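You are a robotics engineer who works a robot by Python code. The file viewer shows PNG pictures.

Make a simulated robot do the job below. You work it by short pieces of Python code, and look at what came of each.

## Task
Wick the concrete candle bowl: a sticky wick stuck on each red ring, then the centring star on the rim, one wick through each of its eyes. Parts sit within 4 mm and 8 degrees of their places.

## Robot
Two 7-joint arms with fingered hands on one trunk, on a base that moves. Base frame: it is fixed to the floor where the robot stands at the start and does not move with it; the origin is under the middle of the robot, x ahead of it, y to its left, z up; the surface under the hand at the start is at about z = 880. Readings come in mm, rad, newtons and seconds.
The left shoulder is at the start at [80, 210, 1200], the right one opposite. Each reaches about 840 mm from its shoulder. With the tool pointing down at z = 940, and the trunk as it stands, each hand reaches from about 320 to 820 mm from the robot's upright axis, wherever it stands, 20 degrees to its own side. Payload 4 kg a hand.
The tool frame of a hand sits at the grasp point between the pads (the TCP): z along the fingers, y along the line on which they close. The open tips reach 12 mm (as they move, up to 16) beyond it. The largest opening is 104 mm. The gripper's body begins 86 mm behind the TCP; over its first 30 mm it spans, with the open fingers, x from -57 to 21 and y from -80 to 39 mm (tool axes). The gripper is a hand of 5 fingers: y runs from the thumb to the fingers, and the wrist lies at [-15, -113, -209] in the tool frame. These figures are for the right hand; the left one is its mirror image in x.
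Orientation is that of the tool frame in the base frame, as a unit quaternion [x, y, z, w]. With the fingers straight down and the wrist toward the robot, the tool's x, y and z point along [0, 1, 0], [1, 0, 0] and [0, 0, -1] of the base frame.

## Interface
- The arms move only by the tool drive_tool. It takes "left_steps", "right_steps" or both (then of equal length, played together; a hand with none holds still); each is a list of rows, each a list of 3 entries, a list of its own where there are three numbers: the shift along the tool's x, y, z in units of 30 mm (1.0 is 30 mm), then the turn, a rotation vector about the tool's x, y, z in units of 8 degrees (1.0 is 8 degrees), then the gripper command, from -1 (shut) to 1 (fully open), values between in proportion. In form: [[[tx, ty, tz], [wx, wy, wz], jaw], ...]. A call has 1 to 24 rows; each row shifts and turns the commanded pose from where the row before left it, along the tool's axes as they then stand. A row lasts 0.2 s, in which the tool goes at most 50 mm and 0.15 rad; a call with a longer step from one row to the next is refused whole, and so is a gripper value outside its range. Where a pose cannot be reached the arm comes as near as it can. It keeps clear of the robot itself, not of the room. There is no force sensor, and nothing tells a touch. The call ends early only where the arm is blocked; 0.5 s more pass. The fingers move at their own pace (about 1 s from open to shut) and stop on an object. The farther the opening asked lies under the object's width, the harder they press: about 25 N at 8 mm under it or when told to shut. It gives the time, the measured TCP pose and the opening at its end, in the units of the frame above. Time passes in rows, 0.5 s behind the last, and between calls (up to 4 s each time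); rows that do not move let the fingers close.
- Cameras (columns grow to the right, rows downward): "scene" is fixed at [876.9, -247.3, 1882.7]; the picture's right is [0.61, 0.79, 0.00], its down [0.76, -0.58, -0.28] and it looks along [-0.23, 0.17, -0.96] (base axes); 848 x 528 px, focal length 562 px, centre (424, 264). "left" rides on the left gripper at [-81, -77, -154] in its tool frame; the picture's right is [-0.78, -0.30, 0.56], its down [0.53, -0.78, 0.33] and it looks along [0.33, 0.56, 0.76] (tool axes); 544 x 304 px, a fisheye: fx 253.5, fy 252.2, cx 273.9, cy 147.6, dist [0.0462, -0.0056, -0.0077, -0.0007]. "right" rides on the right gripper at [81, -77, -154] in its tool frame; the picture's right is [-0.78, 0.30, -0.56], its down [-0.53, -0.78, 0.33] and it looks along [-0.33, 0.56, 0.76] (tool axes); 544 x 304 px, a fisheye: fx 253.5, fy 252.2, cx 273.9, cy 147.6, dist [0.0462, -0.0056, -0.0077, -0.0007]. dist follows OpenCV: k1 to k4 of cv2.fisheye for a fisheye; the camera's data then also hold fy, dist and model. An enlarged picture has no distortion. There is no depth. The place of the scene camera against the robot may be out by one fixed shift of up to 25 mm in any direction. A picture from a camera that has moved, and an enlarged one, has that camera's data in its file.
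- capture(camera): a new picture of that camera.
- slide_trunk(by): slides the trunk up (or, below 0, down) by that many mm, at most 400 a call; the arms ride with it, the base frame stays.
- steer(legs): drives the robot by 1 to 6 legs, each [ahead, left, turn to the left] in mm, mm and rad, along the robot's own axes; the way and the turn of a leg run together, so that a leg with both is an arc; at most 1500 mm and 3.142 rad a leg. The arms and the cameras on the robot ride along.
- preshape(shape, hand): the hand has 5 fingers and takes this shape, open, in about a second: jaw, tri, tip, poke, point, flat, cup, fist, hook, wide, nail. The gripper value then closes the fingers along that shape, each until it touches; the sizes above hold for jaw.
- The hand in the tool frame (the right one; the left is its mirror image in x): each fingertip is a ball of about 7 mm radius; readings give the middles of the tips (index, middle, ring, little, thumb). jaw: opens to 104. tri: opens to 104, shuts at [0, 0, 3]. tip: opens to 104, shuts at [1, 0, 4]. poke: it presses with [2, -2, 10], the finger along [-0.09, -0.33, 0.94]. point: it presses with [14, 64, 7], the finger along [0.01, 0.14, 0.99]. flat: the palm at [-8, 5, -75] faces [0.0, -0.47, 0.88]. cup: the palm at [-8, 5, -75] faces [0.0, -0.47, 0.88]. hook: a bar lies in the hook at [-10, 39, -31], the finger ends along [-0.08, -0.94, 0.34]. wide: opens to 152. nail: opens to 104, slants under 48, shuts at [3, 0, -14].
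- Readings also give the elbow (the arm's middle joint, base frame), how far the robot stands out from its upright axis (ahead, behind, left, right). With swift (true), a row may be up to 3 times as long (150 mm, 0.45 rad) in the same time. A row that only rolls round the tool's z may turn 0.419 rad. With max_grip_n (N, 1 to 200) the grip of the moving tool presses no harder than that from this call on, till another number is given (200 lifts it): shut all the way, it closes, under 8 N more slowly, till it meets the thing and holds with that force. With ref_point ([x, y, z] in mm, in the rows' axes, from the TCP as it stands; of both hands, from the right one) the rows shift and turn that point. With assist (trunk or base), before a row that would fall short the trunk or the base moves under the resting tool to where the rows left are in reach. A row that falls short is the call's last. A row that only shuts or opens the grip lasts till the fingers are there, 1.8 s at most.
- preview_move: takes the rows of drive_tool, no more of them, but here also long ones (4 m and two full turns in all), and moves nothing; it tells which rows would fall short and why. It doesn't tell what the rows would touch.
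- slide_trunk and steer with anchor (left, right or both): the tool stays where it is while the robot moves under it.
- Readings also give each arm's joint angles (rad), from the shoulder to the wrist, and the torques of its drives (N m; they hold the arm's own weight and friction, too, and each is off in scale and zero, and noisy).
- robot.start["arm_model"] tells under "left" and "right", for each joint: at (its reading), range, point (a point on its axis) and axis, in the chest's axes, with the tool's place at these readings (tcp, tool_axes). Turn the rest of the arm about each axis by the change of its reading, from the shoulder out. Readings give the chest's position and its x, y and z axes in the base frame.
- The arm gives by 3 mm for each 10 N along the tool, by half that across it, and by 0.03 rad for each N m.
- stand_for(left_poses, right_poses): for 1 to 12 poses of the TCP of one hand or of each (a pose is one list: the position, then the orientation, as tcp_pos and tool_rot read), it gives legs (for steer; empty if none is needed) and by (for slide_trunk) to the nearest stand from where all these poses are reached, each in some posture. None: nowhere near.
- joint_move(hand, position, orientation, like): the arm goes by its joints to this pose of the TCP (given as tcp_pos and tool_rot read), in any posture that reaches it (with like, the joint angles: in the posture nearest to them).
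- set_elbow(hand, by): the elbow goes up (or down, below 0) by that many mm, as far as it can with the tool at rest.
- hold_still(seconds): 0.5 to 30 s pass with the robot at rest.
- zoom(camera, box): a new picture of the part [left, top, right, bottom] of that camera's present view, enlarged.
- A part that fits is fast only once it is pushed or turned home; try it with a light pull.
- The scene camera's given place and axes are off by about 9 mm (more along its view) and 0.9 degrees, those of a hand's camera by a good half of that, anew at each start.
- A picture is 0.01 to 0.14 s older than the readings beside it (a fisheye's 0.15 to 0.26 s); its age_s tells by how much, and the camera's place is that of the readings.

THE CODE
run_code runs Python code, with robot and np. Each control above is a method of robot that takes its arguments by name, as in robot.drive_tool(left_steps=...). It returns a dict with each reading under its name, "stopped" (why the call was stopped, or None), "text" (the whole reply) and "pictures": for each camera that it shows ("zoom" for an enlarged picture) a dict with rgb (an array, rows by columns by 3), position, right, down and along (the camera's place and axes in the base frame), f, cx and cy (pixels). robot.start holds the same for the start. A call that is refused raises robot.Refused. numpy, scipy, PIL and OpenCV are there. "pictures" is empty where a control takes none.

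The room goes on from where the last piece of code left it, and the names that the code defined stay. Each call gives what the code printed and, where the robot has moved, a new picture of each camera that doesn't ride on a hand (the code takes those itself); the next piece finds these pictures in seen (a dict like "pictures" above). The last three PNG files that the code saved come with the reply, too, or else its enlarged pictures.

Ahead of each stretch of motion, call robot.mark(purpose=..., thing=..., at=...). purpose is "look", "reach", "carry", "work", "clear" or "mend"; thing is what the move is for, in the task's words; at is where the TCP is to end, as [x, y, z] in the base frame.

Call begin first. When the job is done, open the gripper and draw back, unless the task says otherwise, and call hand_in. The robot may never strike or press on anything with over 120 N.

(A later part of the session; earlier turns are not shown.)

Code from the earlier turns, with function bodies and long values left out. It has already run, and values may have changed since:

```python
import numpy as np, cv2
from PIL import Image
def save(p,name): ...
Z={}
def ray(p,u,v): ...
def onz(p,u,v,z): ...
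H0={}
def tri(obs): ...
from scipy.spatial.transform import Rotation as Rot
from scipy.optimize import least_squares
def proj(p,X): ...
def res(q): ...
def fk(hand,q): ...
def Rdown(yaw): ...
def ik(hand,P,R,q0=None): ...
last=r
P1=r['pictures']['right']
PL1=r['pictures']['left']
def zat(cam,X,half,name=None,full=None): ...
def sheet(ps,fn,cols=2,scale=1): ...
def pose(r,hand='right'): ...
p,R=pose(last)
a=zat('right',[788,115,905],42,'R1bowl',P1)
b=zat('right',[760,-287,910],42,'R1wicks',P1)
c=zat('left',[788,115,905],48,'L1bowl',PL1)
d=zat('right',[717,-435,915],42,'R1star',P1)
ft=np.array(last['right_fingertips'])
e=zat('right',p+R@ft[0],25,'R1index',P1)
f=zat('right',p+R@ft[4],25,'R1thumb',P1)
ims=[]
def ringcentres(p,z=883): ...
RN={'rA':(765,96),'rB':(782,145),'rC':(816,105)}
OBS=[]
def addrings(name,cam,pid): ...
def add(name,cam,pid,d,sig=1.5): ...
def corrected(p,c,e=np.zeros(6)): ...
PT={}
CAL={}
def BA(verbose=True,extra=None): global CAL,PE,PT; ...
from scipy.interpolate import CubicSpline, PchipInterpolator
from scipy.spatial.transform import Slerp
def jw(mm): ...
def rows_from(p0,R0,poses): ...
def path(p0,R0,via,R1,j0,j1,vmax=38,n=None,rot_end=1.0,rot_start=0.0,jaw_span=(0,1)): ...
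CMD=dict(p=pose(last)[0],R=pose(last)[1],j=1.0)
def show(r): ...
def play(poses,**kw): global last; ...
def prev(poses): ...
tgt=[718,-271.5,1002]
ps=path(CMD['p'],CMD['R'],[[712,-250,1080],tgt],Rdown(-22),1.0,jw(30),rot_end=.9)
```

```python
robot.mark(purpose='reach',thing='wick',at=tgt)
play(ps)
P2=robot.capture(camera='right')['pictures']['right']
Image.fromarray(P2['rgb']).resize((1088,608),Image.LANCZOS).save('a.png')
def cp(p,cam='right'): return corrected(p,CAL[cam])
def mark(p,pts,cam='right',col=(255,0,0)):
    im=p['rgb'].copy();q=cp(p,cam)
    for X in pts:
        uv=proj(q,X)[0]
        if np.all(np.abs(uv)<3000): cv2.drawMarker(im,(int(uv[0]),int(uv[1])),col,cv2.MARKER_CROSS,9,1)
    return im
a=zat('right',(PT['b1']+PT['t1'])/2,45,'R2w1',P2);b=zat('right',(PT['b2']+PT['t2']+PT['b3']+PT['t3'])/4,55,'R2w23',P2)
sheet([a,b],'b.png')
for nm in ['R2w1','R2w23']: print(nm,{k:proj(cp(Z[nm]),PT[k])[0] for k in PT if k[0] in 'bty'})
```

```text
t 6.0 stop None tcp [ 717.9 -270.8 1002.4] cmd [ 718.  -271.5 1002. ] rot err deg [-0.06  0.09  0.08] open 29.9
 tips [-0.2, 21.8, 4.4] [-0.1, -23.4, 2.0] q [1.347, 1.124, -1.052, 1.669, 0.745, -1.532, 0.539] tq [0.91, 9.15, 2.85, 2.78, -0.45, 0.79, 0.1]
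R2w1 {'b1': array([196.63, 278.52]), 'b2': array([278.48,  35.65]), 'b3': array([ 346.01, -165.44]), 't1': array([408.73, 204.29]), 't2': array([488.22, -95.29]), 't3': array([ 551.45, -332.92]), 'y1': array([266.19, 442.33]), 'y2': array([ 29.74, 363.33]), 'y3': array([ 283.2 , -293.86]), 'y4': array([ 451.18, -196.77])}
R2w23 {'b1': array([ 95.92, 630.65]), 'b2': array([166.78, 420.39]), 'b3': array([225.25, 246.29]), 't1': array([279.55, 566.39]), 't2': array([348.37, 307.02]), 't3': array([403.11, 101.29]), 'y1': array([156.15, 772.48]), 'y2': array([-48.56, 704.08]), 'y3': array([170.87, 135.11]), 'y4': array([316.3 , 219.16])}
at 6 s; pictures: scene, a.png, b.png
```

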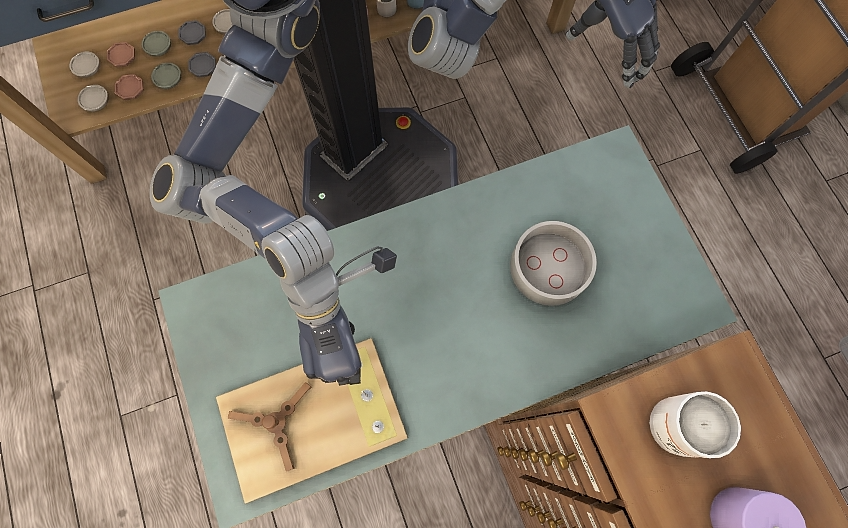

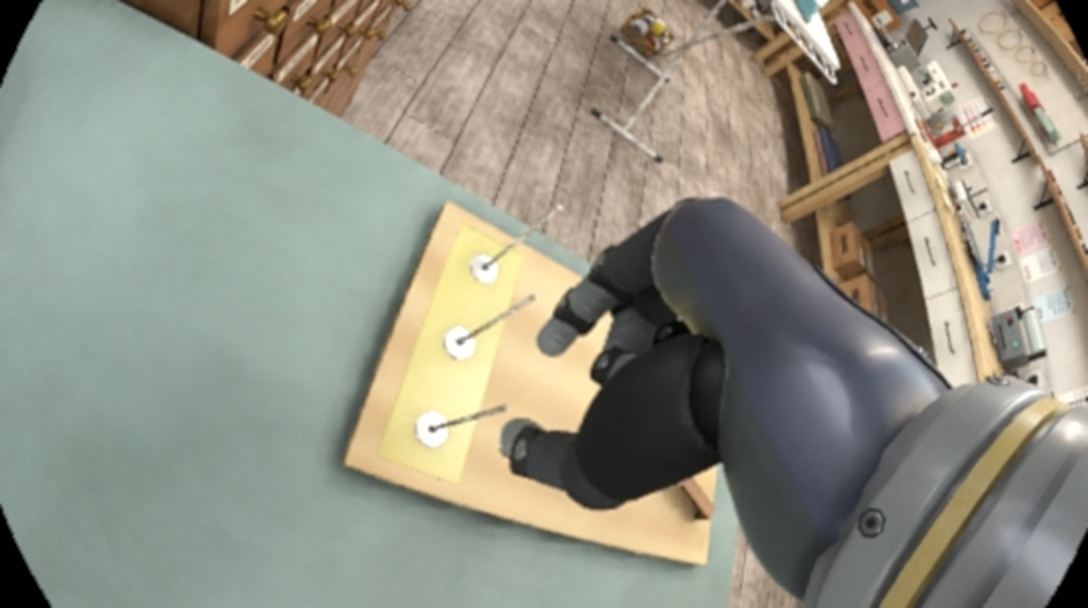

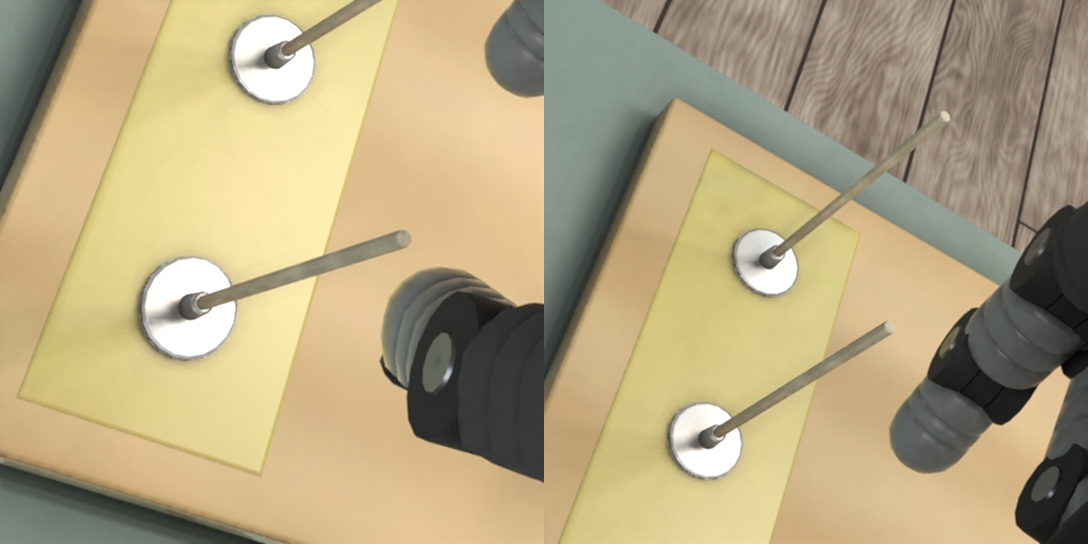

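```python
add('R2w1','right','R2',dict(b1=(189,307.5),t1=(403,238.5),b2=(272.5,58.5),y1=(262,475),y2=(18,397)))
add('R2w23','right','R2',dict(b2=(161.5,440),b3=(221.5,261.5),t2=(345,327),t3=(401,116.5),y3=(166,149),y4=(316,236)))
BA()
p,R=pose(last);ft=np.array(last['right_fingertips'])
e=zat('right',p,45,'R2f',P2);im=e['rgb'].copy();q=cp(e)
for t in (ft[0],ft[4]):
    X=p+R@t;uv=proj(q,X)[0];dist=(X-q['position'])@q['along'];print(uv,dist)
    cv2.circle(im,tuple(int(x) for x in uv),int(7*q['f']/dist),(255,0,0),1); cv2.drawMarker(im,tuple(int(x) for x in uv),(255,0,0))
sheet([im],'a.png',1,1.5)
```

```text
cost 11.15095376596458 176 105
b1 [ 714.89 -264.4   892.61] [2.13 2.   2.98]
b2 [ 767.86 -278.98  892.77] [2.19 2.04 3.  ]
b3 [ 820.7  -293.56  892.95] [2.28 2.09 3.03]
e1 [ 707.73 -396.08  905.27] [2.2  1.97 3.2 ]
e2 [ 693.76 -446.1   905.12] [2.24 1.98 3.3 ]
e3 [ 743.99 -432.98  904.97] [2.28 2.11 3.53]
k [ 714.88 -424.52  949.29] [2.19 1.94 3.17]
rA [754.14  99.8  891.44] [2.49 2.29 3.17]
rB [771.16 148.81 890.88] [2.62 2.36 3.27]
rC [804.97 109.58 891.15] [2.62 2.38 3.25]
t1 [ 714.83 -264.33  977.45] [2.05 1.95 2.83]
t2 [ 767.72 -278.86  977.76] [2.11 1.99 2.86]
t3 [ 820.58 -293.56  978.1 ] [2.19 2.05 2.88]
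y1 [ 684.51 -281.88  891.65] [2.13 1.97 2.99]
y2 [ 697.72 -234.24  890.85] [2.12 1.99 2.96]
y3 [ 851.33 -276.25  891.43] [2.33 2.13 3.03]
y4 [ 837.64 -323.69  892.04] [2.32 2.12 3.08]
scene [-2.98 -0.14 15.3 ] [ 0.48  0.23 -1.02] sd [4.51 5.44 3.44] [0.33 0.27 0.25]
left [-1.1   1.28  0.65] [-0.27 -0.18 -0.14] sd [2.52 2.49 2.5 ] [0.28 0.26 0.25]
right [-2.21 -2.54 -1.61] [-0.28 -0.31  0.15] sd [2.3  2.19 2.36] [0.18 0.21 0.2 ]
L0 [-0.02  0.06 -0.01] [0.03 0.01 0.04]
L1 [ 0.02 -0.02  0.01] [-0.02 -0.01 -0.  ]
R0 [0.04 0.14 0.05] [ 0.09 -0.05  0.04]
R1 [-0.19 -0.1   0.06] [-0.11  0.14 -0.08]
R2 [ 0.15 -0.07 -0.1 ] [-0.   -0.06  0.03]
s [-0.    0.   -0.01] [0.02 0.   0.02]
[330.44 143.67] 205.86356277137372
[239.45 444.21] 178.99486052615583
at 6 s; pictures: a.png
```

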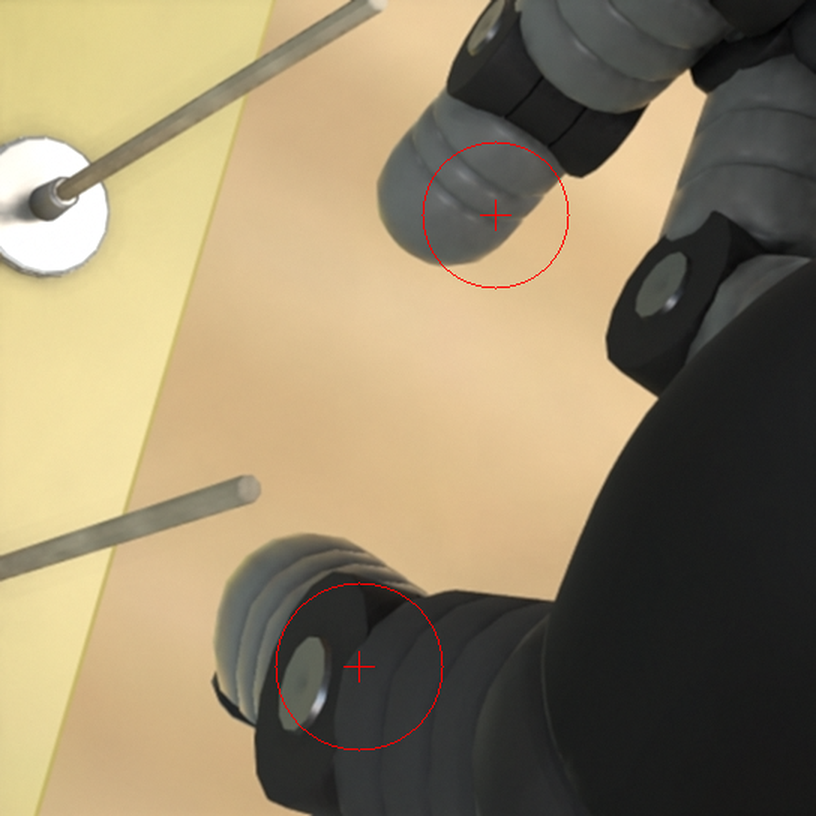

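```python
FT=[] # (picture, world point, u, v, sigma px)
FT.append(('R2f',p+R@ft[0],298,130,5)); FT.append(('R2f',p+R@ft[4],199,414,7))
p1=np.array([685.7,-144.3,1213.3]);R1=Rot.from_quat([0.645,0.764,0,-0.002]).as_matrix()
FT.append(('R1index',p1+R1@np.array([0.5,58.4,2.8]),255,255,9))
def extra(P,C,E):
    return np.concatenate([(proj(corrected(Z[n],C['right']),X)[0]-[u,v])/s for n,X,u,v,s in FT])
BA(extra=extra);print(extra(PT,CAL,PE))
def drawtips(e,r,fn=None,more=[]):
    p,R=pose(r);ft=np.array(r['right_fingertips']);im=mark(e,more,col=(0,0,255));q=cp(e)
    for t in (ft[0],ft[4]):
        X=p+R@t;uv=proj(q,X)[0];dist=(X-q['position'])@q['along']
        cv2.circle(im,tuple(int(x) for x in uv),int(7*q['f']/dist),(255,0,0),1); cv2.drawMarker(im,tuple(int(x) for x in uv),(255,0,0),cv2.MARKER_CROSS,9)
    return im
p1r={'right_tcp_pos':p1,'right_tool_rot':[0.645,0.764,0,-0.002],'right_fingertips':[[0.5,58.4,2.8]]*4+[[-0.3,-58.8,2.3]]}
sheet([drawtips(Z['R2f'],last),drawtips(Z['R1index'],p1r),drawtips(Z['R1thumb'],p1r)],'a.png',3)
```

```text
cost 17.609929435132575 182 105
b1 [ 711.98 -268.14  895.47] [1.15 1.37 2.11]
b2 [ 764.85 -282.76  895.42] [1.22 1.4  2.17]
b3 [ 817.57 -297.39  895.41] [1.32 1.46 2.22]
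e1 [ 704.66 -399.51  908.08] [1.28 1.45 2.19]
e2 [ 690.63 -449.36  907.96] [1.34 1.51 2.23]
e3 [ 740.77 -436.39  907.59] [1.37 1.62 2.6 ]
k [ 711.88 -427.95  951.96] [1.27 1.42 2.11]
rA [751.95  95.67 893.66] [1.78 1.7  2.98]
rB [769.02 144.58 893.11] [1.95 1.77 3.08]
rC [802.72 105.29 893.35] [1.92 1.75 3.06]
t1 [ 712.12 -268.24  980.19] [1.03 1.26 1.9 ]
t2 [ 764.96 -282.8   980.3 ] [1.12 1.31 1.96]
t3 [ 817.67 -297.55  980.5 ] [1.23 1.38 2.01]
y1 [ 681.61 -285.52  894.6 ] [1.14 1.37 2.06]
y2 [ 694.87 -238.    893.8 ] [1.13 1.35 2.12]
y3 [ 848.19 -280.14  893.81] [1.38 1.49 2.27]
y4 [ 834.42 -327.48  894.42] [1.37 1.51 2.27]
scene [-7.71  2.35 13.99] [ 0.64  0.25 -0.89] sd [3.97 5.39 2.59] [0.33 0.27 0.25]
left [ 0.23  1.03 -1.92] [-0.15 -0.01 -0.08] sd [2.39 2.33 2.41] [0.25 0.24 0.25]
right [ 2.97 -0.47 -2.51] [-0.45 -0.46  0.18] sd [0.89 0.86 2.09] [0.18 0.2  0.2 ]
L0 [-0.    0.07  0.02] [ 0.05 -0.01  0.04]
L1 [-0.02 -0.08  0.  ] [-0.05  0.01 -0.03]
R0 [0.02 0.24 0.07] [ 0.14 -0.05  0.07]
R1 [-0.32 -0.04  0.08] [-0.06  0.24 -0.09]
R2 [ 0.32 -0.18 -0.15] [-0.03 -0.08  0.04]
s [-0.   -0.   -0.01] [0.02 0.01 0.02]
[-0.06 -1.15  0.43  0.95  0.76  1.63]
at 6 s; pictures: a.png
```

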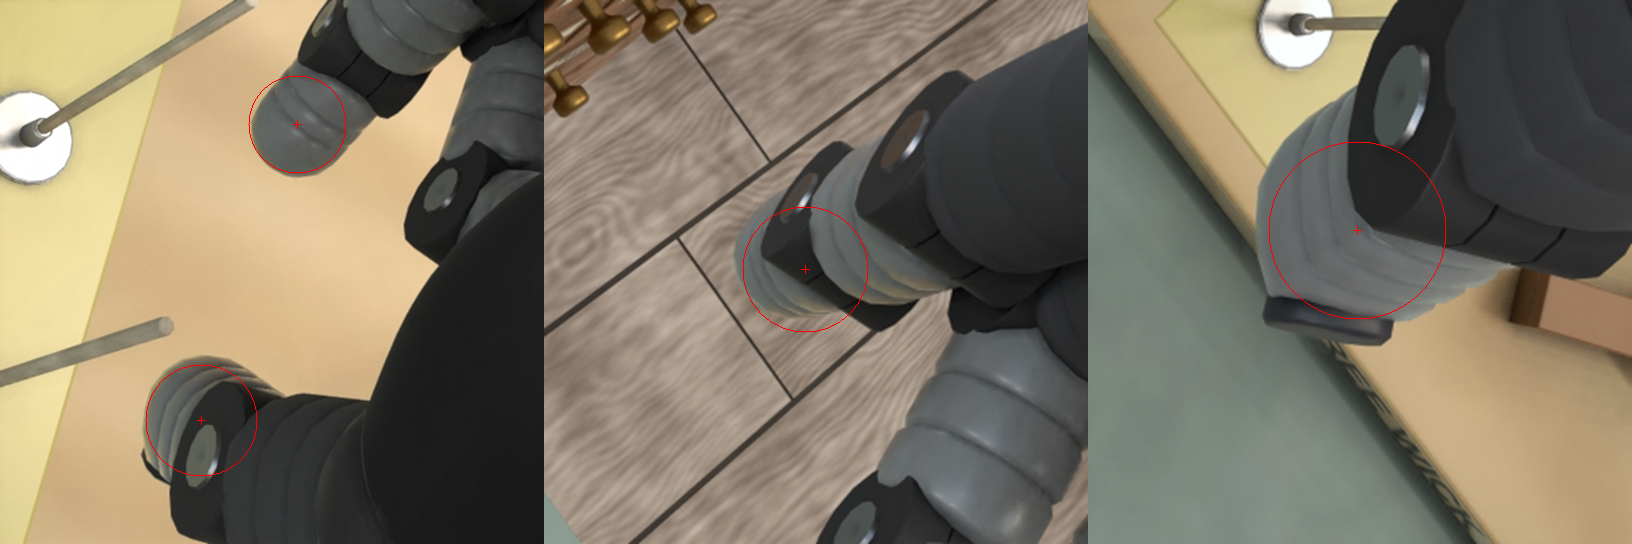

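```python
Rg=Rdown(-22);off=np.array([0.5,-0.5,0])
bias=pose(last)[0]-CMD['p'];print(bias)
tgt=np.r_[PT['t1'][:2],964]-Rg@off-bias*0.7
robot.mark(purpose='reach',thing='wick',at=list(tgt))
play(path(CMD['p'],CMD['R'],[np.r_[tgt[:2],985],tgt],Rg,CMD['j'],jw(18),n=5))
def look(tag,pts,half=45):
    F=robot.capture(camera='right')['pictures']['right'];out=[]
    for i,X in enumerate(pts): out.append(zat('right',X,half,f'{tag}_{i}',F))
    return F,out
P3,(a,b)=look('R3',[(PT['b1']+PT['t1'])/2+[0,0,15],(PT['b2']+PT['t2']+PT['b3']+PT['t3'])/4],58)
sheet([a,b],'a.png');sheet([drawtips(a,last,more=[PT['b1'],PT['t1']])],'b.png',1,1.5)
for nm in ['R3_0','R3_1']: print(nm,{k:proj(cp(Z[nm]),PT[k])[0] for k in PT if k[0] in 'bty'})
```

```text
[-0.1  0.7  0.4]
t 7.3 stop None tcp [ 711.2 -268.   966.2] cmd [ 712.47 -269.38  963.72] rot err deg [-0.06  0.09  0.08] open 18.8
 tips [1.3, 12.0, 3.1] [-0.1, -13.2, 1.3] q [1.393, 1.031, -1.124, 1.689, 0.679, -1.461, 0.536] tq [0.18, 8.83, 2.85, 2.99, -0.54, 1.0, 0.11]
R3_0 {'b1': array([136.81, 296.82]), 'b2': array([201.94,  84.33]), 'b3': array([255.  , -88.05]), 't1': array([358.54, 218.13]), 't2': array([414.43, -50.7 ]), 't3': array([ 458.02, -255.19]), 'y1': array([201.17, 444.18]), 'y2': array([ -7.92, 371.69]), 'y3': array([ 198.91, -199.43]), 'y4': array([ 342.72, -110.45])}
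R3_1 {'b1': array([ 78.43, 656.48]), 'b2': array([145.52, 437.62]), 'b3': array([200.17, 260.07]), 't1': array([306.81, 575.43]), 't2': array([364.38, 298.54]), 't3': array([409.28,  87.92]), 'y1': array([144.72, 808.26]), 'y2': array([-70.64, 733.6 ]), 'y3': array([142.39, 145.35]), 'y4': array([290.52, 236.99])}
at 7 s; pictures: scene, a.png, b.png
```

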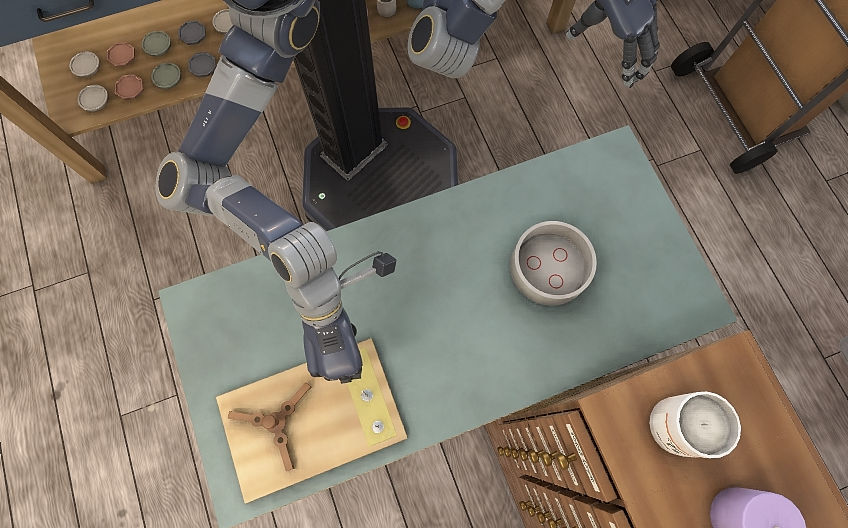

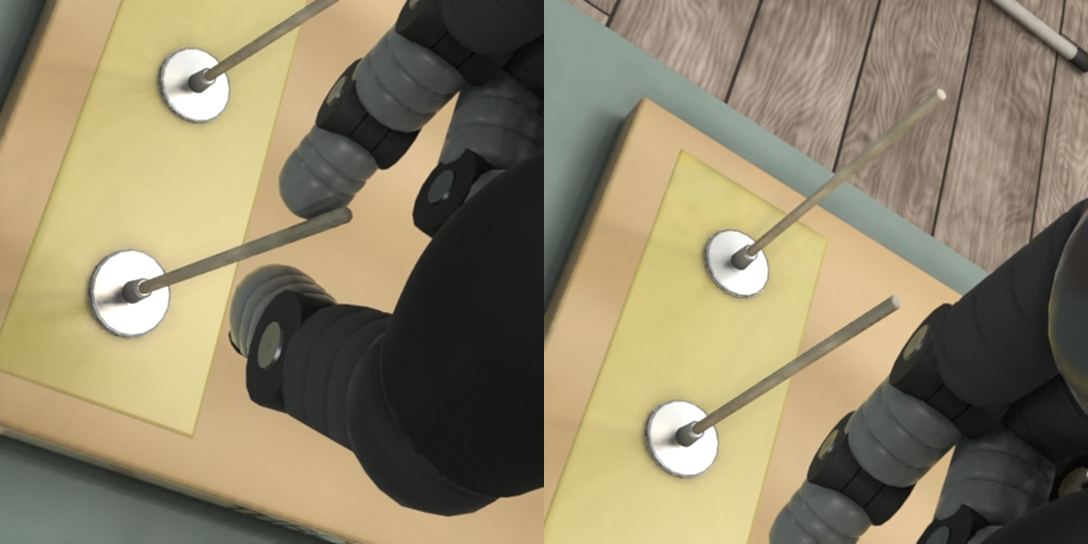

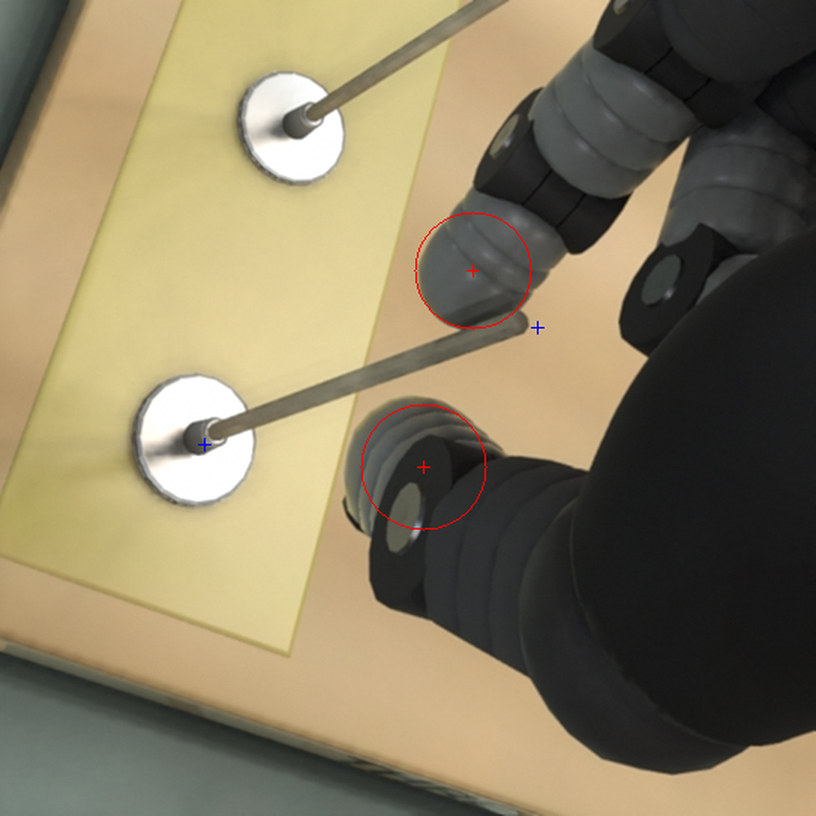

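```python
def camB(p): return np.array([p['right'],p['down'],p['along']]).T
Ms=[];
for pic,(pp,RR) in [(P1,(p1,R1)),(P2,(np.array([717.9,-270.8,1002.4]),R)),(P3,pose(last)),(H0['right'],pose(robot.start))]:
    print(RR.T@(pic['position']-pp),Rot.from_matrix(RR.T@camB(pic)).as_rotvec()*57.3);Ms.append(RR.T@camB(pic))
MB=Rot.from_matrix(Ms).mean().as_matrix();MP=np.array([81,-77,-154.])
def toolof(pic):
    R=Rot.from_matrix(camB(pic)@MB.T).as_matrix();return pic['position']-R@MP,R
for k in ['R3_0','R3_1']: print(k,Z[k]['position'],toolof(Z[k])[0])
F=robot.capture(camera='right');print(F['text'],F['taken']);print(F['pictures']['right']['position'],P3['position'])
a2=zat('right',(PT['b1']+PT['t1'])/2+[0,0,15],58,'R3b_0',F['pictures']['right']);print(a2['cx'],a2['cy'],a['cx'],a['cy'])
sheet([a,a2],'a.png')
```

```text
[  82.2   -75.35 -154.16] [-38.66  38.61 143.48]
[  80.93  -78.34 -155.15] [-38.73  38.75 143.57]
[  80.72  -76.2  -153.35] [-38.55  38.76 143.54]
[  81.63  -75.97 -154.19] [-38.76  38.32 143.73]
R3_0 [ 670.9 -164.5 1119.5] [ 712.27 -268.35  965.52]
R3_1 [ 670.9 -164.5 1119.5] [ 712.27 -268.35  965.52]
taken 
[ 670.9 -164.5 1119.5] [ 670.9 -164.5 1119.5]
319.4 38.0 319.4 38.0
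at 7 s; pictures: a.png
```

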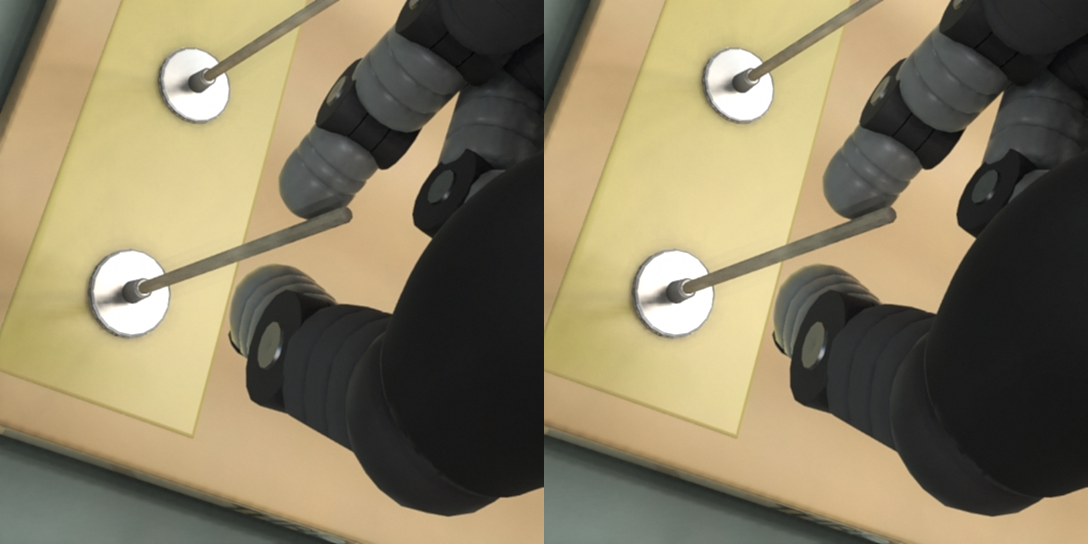

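```python
READ={'R0':(H0['right'],pose(robot.start)),'R1':(P1,(p1,R1)),'R2':(P2,(np.array([717.9,-270.8,1002.4]),R)),'R3':(P3,pose(last))}
FT=[('R2f',np.array([-0.2,21.8,4.4]),298,130,5),('R2f',np.array([-0.1,-23.4,2.0]),199,414,9),('R1index',np.array([0.5,58.4,2.8]),255,255,9),
    ('R3_0',np.array([1.3,12.0,3.1]),317,181,4),('R3_0',np.array([-0.1,-13.2,1.3]),273,307,7)]
add('R3_0','right','R3',dict(b1=(130,292.5),t1=(344,215),b2=(195,84.5),y1=(193,437)))
add('R3_1','right','R3',dict(b2=(138,438.5),b3=(193,262.5),t2=(350,301),t3=(397,94),y3=(137,149),y4=(283,240)))
import inspect
def BA(verbose=True,only=None):
    global PT,CAL,PE
    pts=sorted({o[3] for o in OBS});pids=sorted({o[2] for o in OBS});cams=['scene','left','right']
    x0=[]
    for k in pts:
        x0+=list(PT[k] if k in PT else tri([(cp(Z[o[0]],o[1]),o[4],o[5]) for o in OBS if o[3]==k])[0])
    n=len(x0);x0=np.r_[x0,np.concatenate([CAL[c] for c in cams]),np.concatenate([PE.get(k,np.zeros(6)) for k in pids])]
    groups={}
    for o in OBS: groups.setdefault((o[0],o[1],o[2]),[]).append(o)
    def un(x): return {k:x[3*i:3*i+3] for i,k in enumerate(pts)},{c:x[n+6*i:n+6*i+6] for i,c in enumerate(cams)},{c:x[n+18+6*i:n+24+6*i] for i,c in enumerate(pids)}
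    FTW=[(nm,toolof(Z[nm])[0]+toolof(Z[nm])[1]@t,u,v,s) for nm,t,u,v,s in FT]
    TO={k:toolof(v[0]) for k,v in READ.items()}
    def f(x):
        P,C,E=un(x);r=[]
        for (nm,c,pid),L in groups.items():
            q=corrected(Z[nm],C[c],E[pid]);uv=proj(q,np.array([P[o[3]] for o in L]))
            r.append(((uv-np.array([o[4:6] for o in L]))/np.array([o[6] for o in L])[:,None]).ravel())
        r.append(C['scene']/np.array([15,15,15,.012,.012,.012]))
        for c in cams[1:]: r.append(C[c]/np.array([3,3,3,.006,.006,.006]))
        for k in pids:
            r.append(E[k]/np.array([.6,.6,.6,.002,.002,.002]))
            if k in READ:
                pic,(pp,RR)=READ[k];tp,tR=TO[k];dR=Rot.from_rotvec(E[k][3:]).as_matrix()
                tp2=pic['position']+E[k][:3]-dR@tR@MP
                r.append((tp2-pp)/.6);r.append(Rot.from_matrix(dR@tR@RR.T).as_rotvec()/.002)
        for nm,X,u,v,s in FTW: r.append((proj(corrected(Z[nm],C['right']),X)[0]-[u,v])/s)
        for a,b in VERT: r.append((P[a]-P[b])[:2]/0.4)
        for L in LEVEL: r.append(np.array([P[k][2]-P[L[0]][2] for k in L[1:]])/0.15)
        return np.concatenate(r)
    s=least_squares(f,x0,x_scale='jac',loss='soft_l1',f_scale=2.0);PT,CAL,PE=un(s.x)
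    sd=np.sqrt(np.diag(np.linalg.pinv(s.jac.T@s.jac)));SP,SC,_=un(sd)
    if verbose:
        print('cost',s.cost,len(s.fun),len(x0))
        for k in pts:
            if only is None or k[0] in only: print(k,PT[k],SP[k])
        for c in cams: print(c,CAL[c][:3],np.degrees(CAL[c][3:]),'sd',SC[c][:3],np.degrees(SC[c][3:]))
        for k in pids[-6:]: print(k,PE[k][:3],np.degrees(PE[k][3:]))
        i=0
        for key,L in groups.items():
            for o in L:
                if np.abs(s.fun[i:i+2]).max()>2: print('  res',o[0],o[3],s.fun[i:i+2]*o[6])
                i+=2
VERT=[('b1','t1'),('b2','t2'),('b3','t3')];LEVEL=[['b1','b2','b3'],['t1','t2','t3'],['y1','y2','y3','y4'],['rA','rB','rC'],['e1','e2','e3']]
BA()
def truetool(pid):
    pic=READ[pid][0];tp,tR=toolof(pic);dR=Rot.from_rotvec(PE[pid][3:]).as_matrix();return pic['position']+PE[pid][:3]-dR@tR@MP,dR@tR
tp,tR=truetool('R3');print(tp,'wick in tool',tR.T@(PT['t1']-tp),tR.T@(PT['b1']-tp))
for nm,t,u,v,s in FT: print(nm,proj(cp(Z[nm]),toolof(Z[nm])[0]+toolof(Z[nm])[1]@t)[0]-[u,v])
```

```text
cost 34.38973334943654 253 111
b1 [ 712.95 -268.27  892.56] [0.8  1.1  1.84]
b2 [ 766.02 -282.89  892.56] [0.83 1.14 1.84]
b3 [ 819.06 -297.59  892.56] [0.92 1.21 1.84]
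e1 [ 705.65 -400.49  905.05] [0.9  1.21 1.84]
e2 [ 691.58 -450.63  905.05] [0.94 1.27 1.84]
e3 [ 742.01 -437.39  905.05] [0.98 1.33 1.84]
k [ 712.91 -429.07  949.5 ] [0.94 1.22 1.85]
rA [752.6   97.71 892.62] [1.49 1.47 2.67]
rB [769.53 146.72 892.61] [1.61 1.56 2.68]
rC [803.46 107.38 892.61] [1.61 1.52 2.68]
t1 [ 713.03 -268.33  978.27] [0.79 1.07 1.68]
t2 [ 766.07 -282.93  978.26] [0.85 1.12 1.69]
t3 [ 819.06 -297.77  978.28] [0.93 1.19 1.69]
y1 [ 682.45 -285.84  891.38] [0.79 1.11 1.82]
y2 [ 695.51 -237.82  891.37] [0.82 1.08 1.82]
y3 [ 849.65 -280.13  891.36] [0.98 1.24 1.82]
y4 [ 836.02 -327.84  891.38] [0.96 1.27 1.82]
scene [-8.38  2.74  9.99] [ 0.66  0.33 -1.02] sd [3.43 4.28 2.3 ] [0.25 0.23 0.21]
left [-0.37  1.58 -1.16] [-0.17 -0.13 -0.06] sd [2.31 2.27 2.31] [0.24 0.24 0.24]
right [ 3.79 -0.96 -3.23] [-0.44 -0.64  0.19] sd [0.61 0.59 1.9 ] [0.13 0.12 0.14]
L1 [ 0.03 -0.1   0.03] [-0.03 -0.01 -0.01]
R0 [-0.39 -0.14 -0.07] [ 0.03 -0.02  0.05]
R1 [-0.88 -0.51 -0.14] [-0.01  0.1  -0.09]
R2 [ 1.1  -0.26 -1.65] [ 0.01 -0.01  0.01]
R3 [-0.55  0.12  1.54] [-0.03  0.03 -0.02]
s [-0.01 -0.01 -0.02] [0.02 0.   0.02]
[ 711.6  -268.33  967.09] wick in tool [  0.53   1.33 -11.17] [ 0.62  1.24 74.53]
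R2f [2.21 1.38]
R2f [ 4.34 16.22]
R1index [1.34 0.12]
R3_0 [-3.05 -2.64]
R3_0 [7.95 0.98]
at 7 s; pictures: none, as the robot has not moved
```

```python
CMD['p']=truetool('R3')[0].copy()
tgt=CMD['p']+Rg@np.array([0,1.5,2.5])
robot.mark(purpose='reach',thing='wick',at=list(tgt))
play([(tgt,Rg,jw(12)),(tgt,Rg,jw(8)),(tgt,Rg,-1),(tgt,Rg,-1)],max_grip_n=15)
P4,(a,b)=look('R4',[(PT['b1']+PT['t1'])/2+[0,0,15],tgt],58)
b=zat('right',tgt,28,'R4f',P4)
sheet([a,drawtips(b,last)],'a.png');print(toolof(P4)[0])
```

```text
t 9.2 stop None tcp [ 711.6 -269.3  961.6] cmd [ 712.99 -268.9   964.59] rot err deg [-0.06  0.09  0.08] open 1.8
 tips [1.7, 6.1, 2.8] [0.3, -4.1, 1.6] q [1.395, 1.025, -1.129, 1.688, 0.672, -1.454, 0.536] tq [0.43, 8.79, 2.88, 2.86, -0.47, 0.93, 0.04]
[ 711.77 -268.95  963.3 ]
at 11 s; pictures: scene, a.png
```

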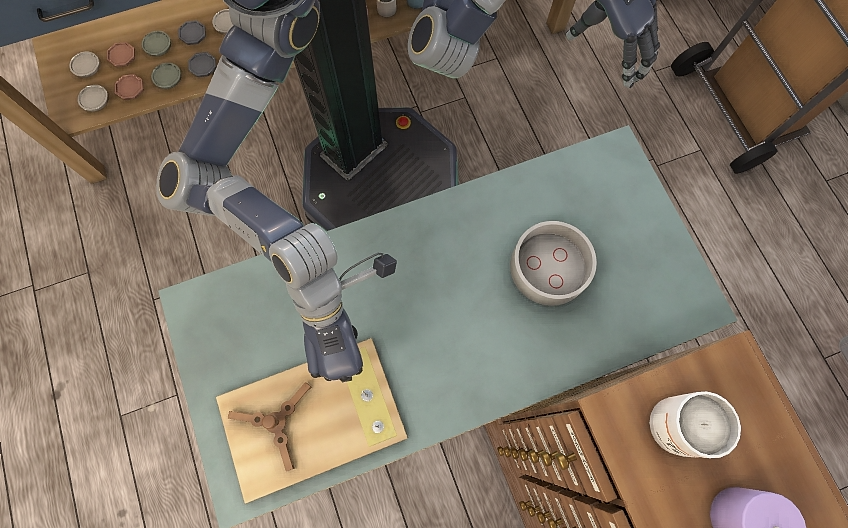

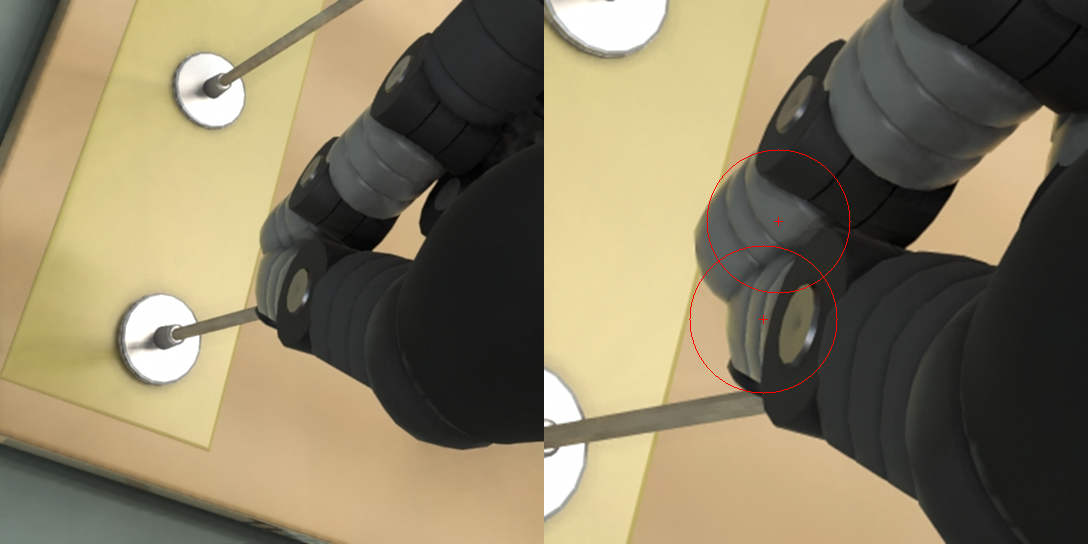

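```python
READ['R4']=(P4,pose(last))
F,(a,b)=look('R4b',[PT['b1']+[0,0,30],tgt],45)
q=cp(Z['R4_0'])
for uv,k in [((159,339),'b1'),((209,90),'b2'),((210,449),'y1')]: print(k,onz(q,*uv,PT[k][2]),PT[k])
tp,tR=toolof(P4)
B=onz(q,159,339,892.56);print('in tool',tR.T@(B-tp));print(proj(q,[B+[0,0,h] for h in (0,20,40,60,86)]))
s=zat('scene',tgt,45,'s4')
sheet([mark(a,[B+[0,0,h] for h in (0,20,40,60,86)]),b],'a.png');save(s,'b.png')
Image.fromarray(F['rgb']).resize((1088,608),Image.LANCZOS).save('c.png')
```

```text
b1 [ 705.12 -273.47  892.56] [ 712.95 -268.27  892.56]
b2 [ 766.18 -284.16  892.56] [ 766.02 -282.89  892.56]
y1 [ 682.37 -287.49  891.38] [ 682.45 -285.84  891.38]
in tool [-6.74 -4.45 70.74]
[[158.97 338.99]
 [200.46 326.92]
 [247.9  313.11]
 [302.71 297.17]
 [388.06 272.33]]
at 15 s; pictures: a.png, b.png, c.png
```

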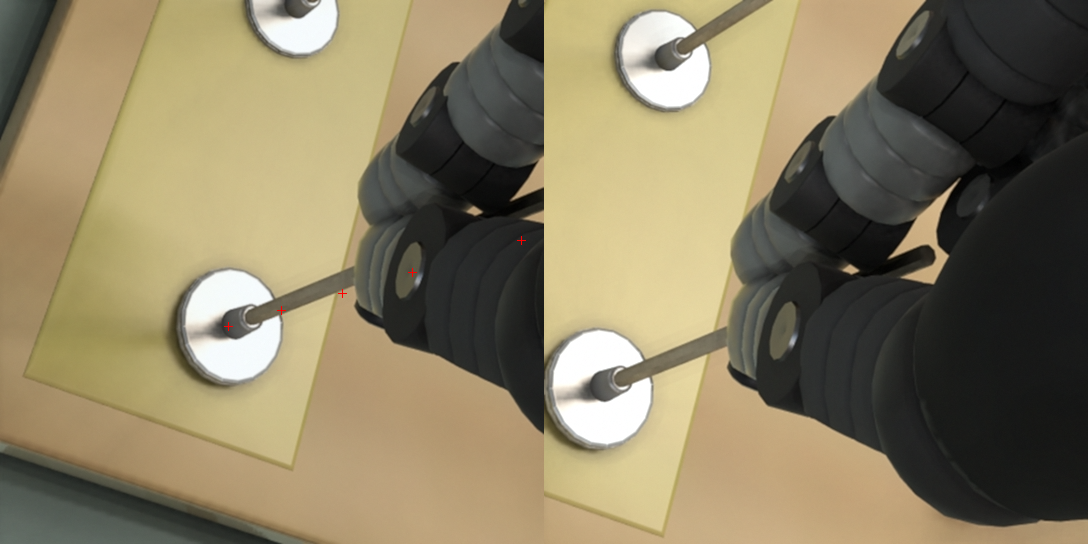

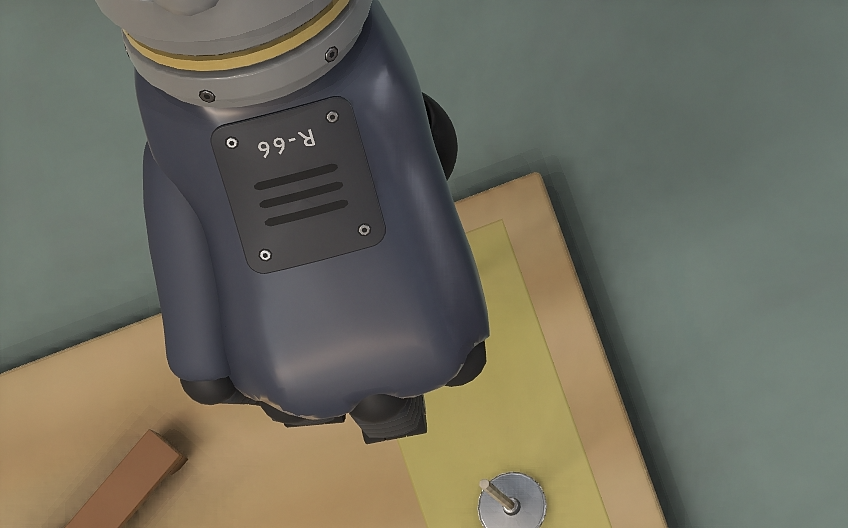

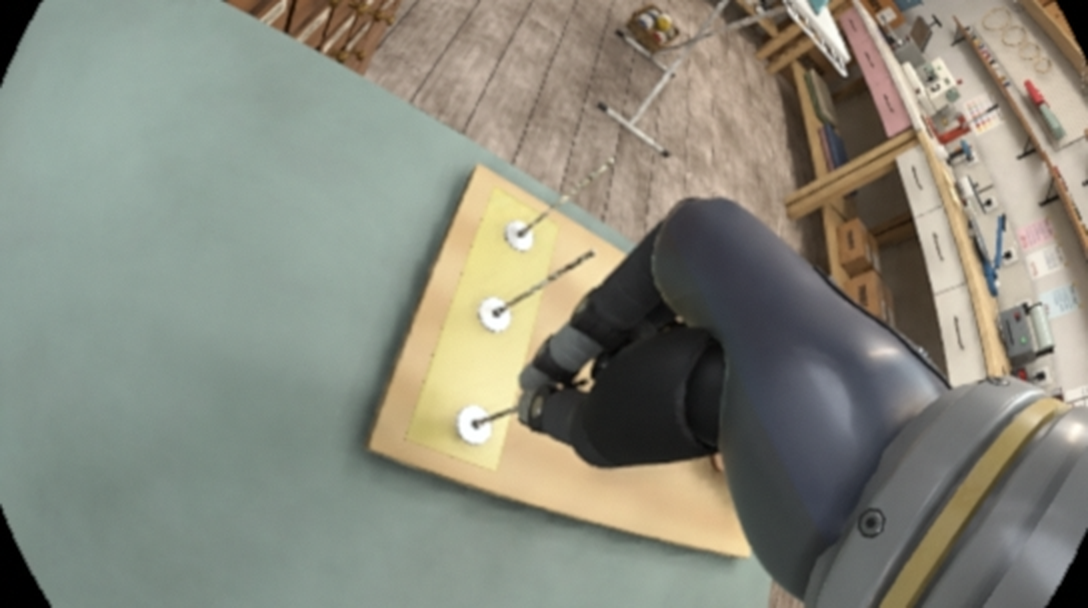

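```python
def wickline(pic,buv,tuv,zb=892.56,L=85.7):
    q=cp(pic);B=onz(q,*buv,zb);o,d=ray(q,*tuv);w=o-B;bb=w@d;cc=w@w-L*L;disc=bb*bb-cc
    return B,[o+d*(-bb+s*np.sqrt(disc)) for s in (-1,)][0]
B,T=wickline(Z['R4b_1'],(54,388),(382,257));print(B,T,'tool',tR.T@(B-tp),tR.T@(T-tp))
F,(a,b)=look('R4c',[PT['b1']+[0,0,30],tgt],45)
c=zat('right',tgt,24,'R4cf',F)
sheet([b,drawtips(c,last)],'a.png',2,1.4)
print(robot.capture(camera='right')['text'])
```

```text
[ 705.25 -273.65  892.56] [ 711.19 -278.32  977.93] tool [-6.85 -4.26 70.74] [ -8.89   2.96 -14.64]
taken
at 19 s; pictures: a.png
```

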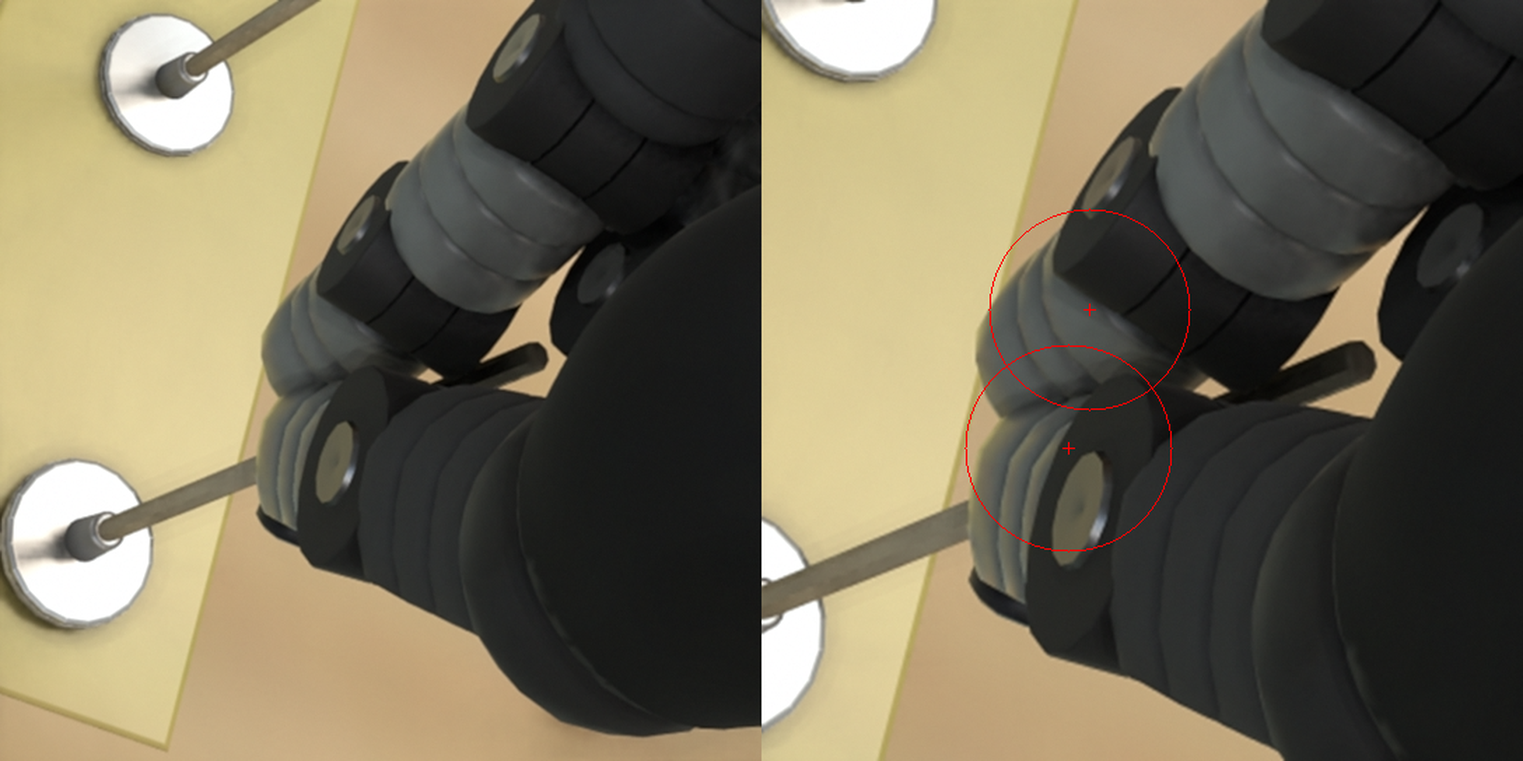

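```python
d1=zat('right',B,16,'d1',F);d2=zat('right',PT['b2'],16,'d2',F)
def discfit(p,seed=None,thr=None):
    im=p['rgb'].astype(float);m=((im[...,2]>0.86*im[...,0])&(im.mean(2)>150)).astype(np.uint8)
    m=cv2.morphologyEx(m,cv2.MORPH_OPEN,np.ones((5,5),np.uint8))
    n,lab,st,cen=cv2.connectedComponentsWithStats(m);k=1+np.argmax(st[1:,4])
    cs,_=cv2.findContours((lab==k).astype(np.uint8),cv2.RETR_EXTERNAL,cv2.CHAIN_APPROX_NONE);c=max(cs,key=len)[:,0,:].astype(float)
    hull=cv2.convexHull(c.astype(np.float32));keep=np.array([abs(cv2.pointPolygonTest(hull,(float(x),float(y)),True))<1.5 for x,y in c])
    return c[keep]+.5
ims=[]
C={}
for nm in ['d1','d2']:
    c=discfit(Z[nm]);C[nm]=c;im=Z[nm]['rgb'].copy()
    for x,y in c: im[int(y),int(x)]=(255,0,0)
    ims.append(im)
sheet(ims,'a.png')
def circ(q,c,ctr,nrm):
    x=(c[:,0]-q['cx'])/q['f'];y=(c[:,1]-q['cy'])/q['f'];d=np.outer(x,q['right'])+np.outer(y,q['down'])+q['along']
    X=q['position']+d*(((ctr-q['position'])@nrm)/(d@nrm))[:,None];return np.linalg.norm(X-ctr,axis=1)
q2=cp(Z['d2']);s=least_squares(lambda v:circ(q2,C['d2'],np.r_[v[:2],892.8],np.array([0,0,1.]))-v[2],[766,-283,10]);print('b2',s.x,s.fun.std());RD=s.x[2]
q1=cp(Z['d1'])
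def nv(a,b): n=np.array([a,b,1.]);return n/np.linalg.norm(n)
s=least_squares(lambda v:circ(q1,C['d1'],v[:3],nv(*v[3:]))-RD,np.r_[B,0,0]);print('b1',s.x,s.fun.std(),'tool',tR.T@(s.x[:3]-tp),tR.T@nv(*s.x[3:]))
s2=least_squares(lambda v:circ(q2,C['d2'],v[:3],nv(*v[3:]))-RD,np.r_[PT['b2'],0,0]);print('b2 free',s2.x)
B2,T2=wickline(Z['R4c_1'],(54,388),(382,257),zb=s.x[2]);print(B2,T2,'tool',tR.T@(B2-tp),tR.T@(T2-tp))
```

```text
b2 [ 766.2  -284.7     9.54] 0.1341354839084008
b1 [ 705.24 -274.07  893.88   -0.13   -0.08] 0.12010279918078842 tool [-7.25 -4.11 69.41] [-0.12 -0.09 -0.99]
b2 free [ 766.34 -284.89  892.44   -0.03   -0.02]
[ 705.05 -273.03  893.88] [ 710.81 -277.27  979.28] tool [-6.35 -4.68 69.41] [ -8.06   2.2  -15.99]
at 21 s; pictures: a.png
```

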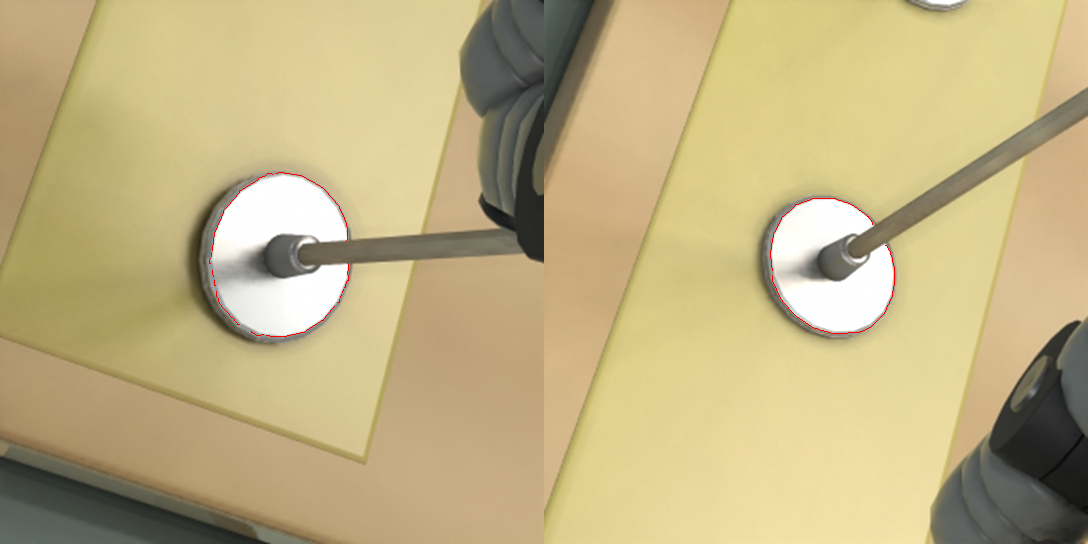

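```python
ims=[]
for i in range(3):
    F=robot.capture(camera='right')['pictures']['right'];ims.append(zat('right',B+[0,0,45],42,f'w{i}',F))
    if i<2: last=robot.hold_still(seconds=1.3);show(last)
sheet(ims,'a.png',3)
```

```text
t 25.4 stop None tcp [ 711.6 -269.3  961.6] cmd [ 712.99 -268.9   964.59] rot err deg [-0.06  0.09  0.08] open 0.1
 tips [1.2, 1.1, 3.2] [-1.8, -7.1, 3.3] q [1.395, 1.025, -1.129, 1.688, 0.672, -1.454, 0.536] tq [0.62, 8.82, 3.13, 3.22, -0.48, 0.93, 0.05]
t 27.8 stop None tcp [ 711.6 -269.3  961.6] cmd [ 712.99 -268.9   964.59] rot err deg [-0.06  0.09  0.08] open 0.1
 tips [1.2, 1.1, 3.2] [-1.8, -7.1, 3.3] q [1.395, 1.025, -1.129, 1.688, 0.672, -1.454, 0.536] tq [0.47, 8.94, 2.95, 3.42, -0.44, 0.94, 0.02]
at 29 s; pictures: scene, a.png
```

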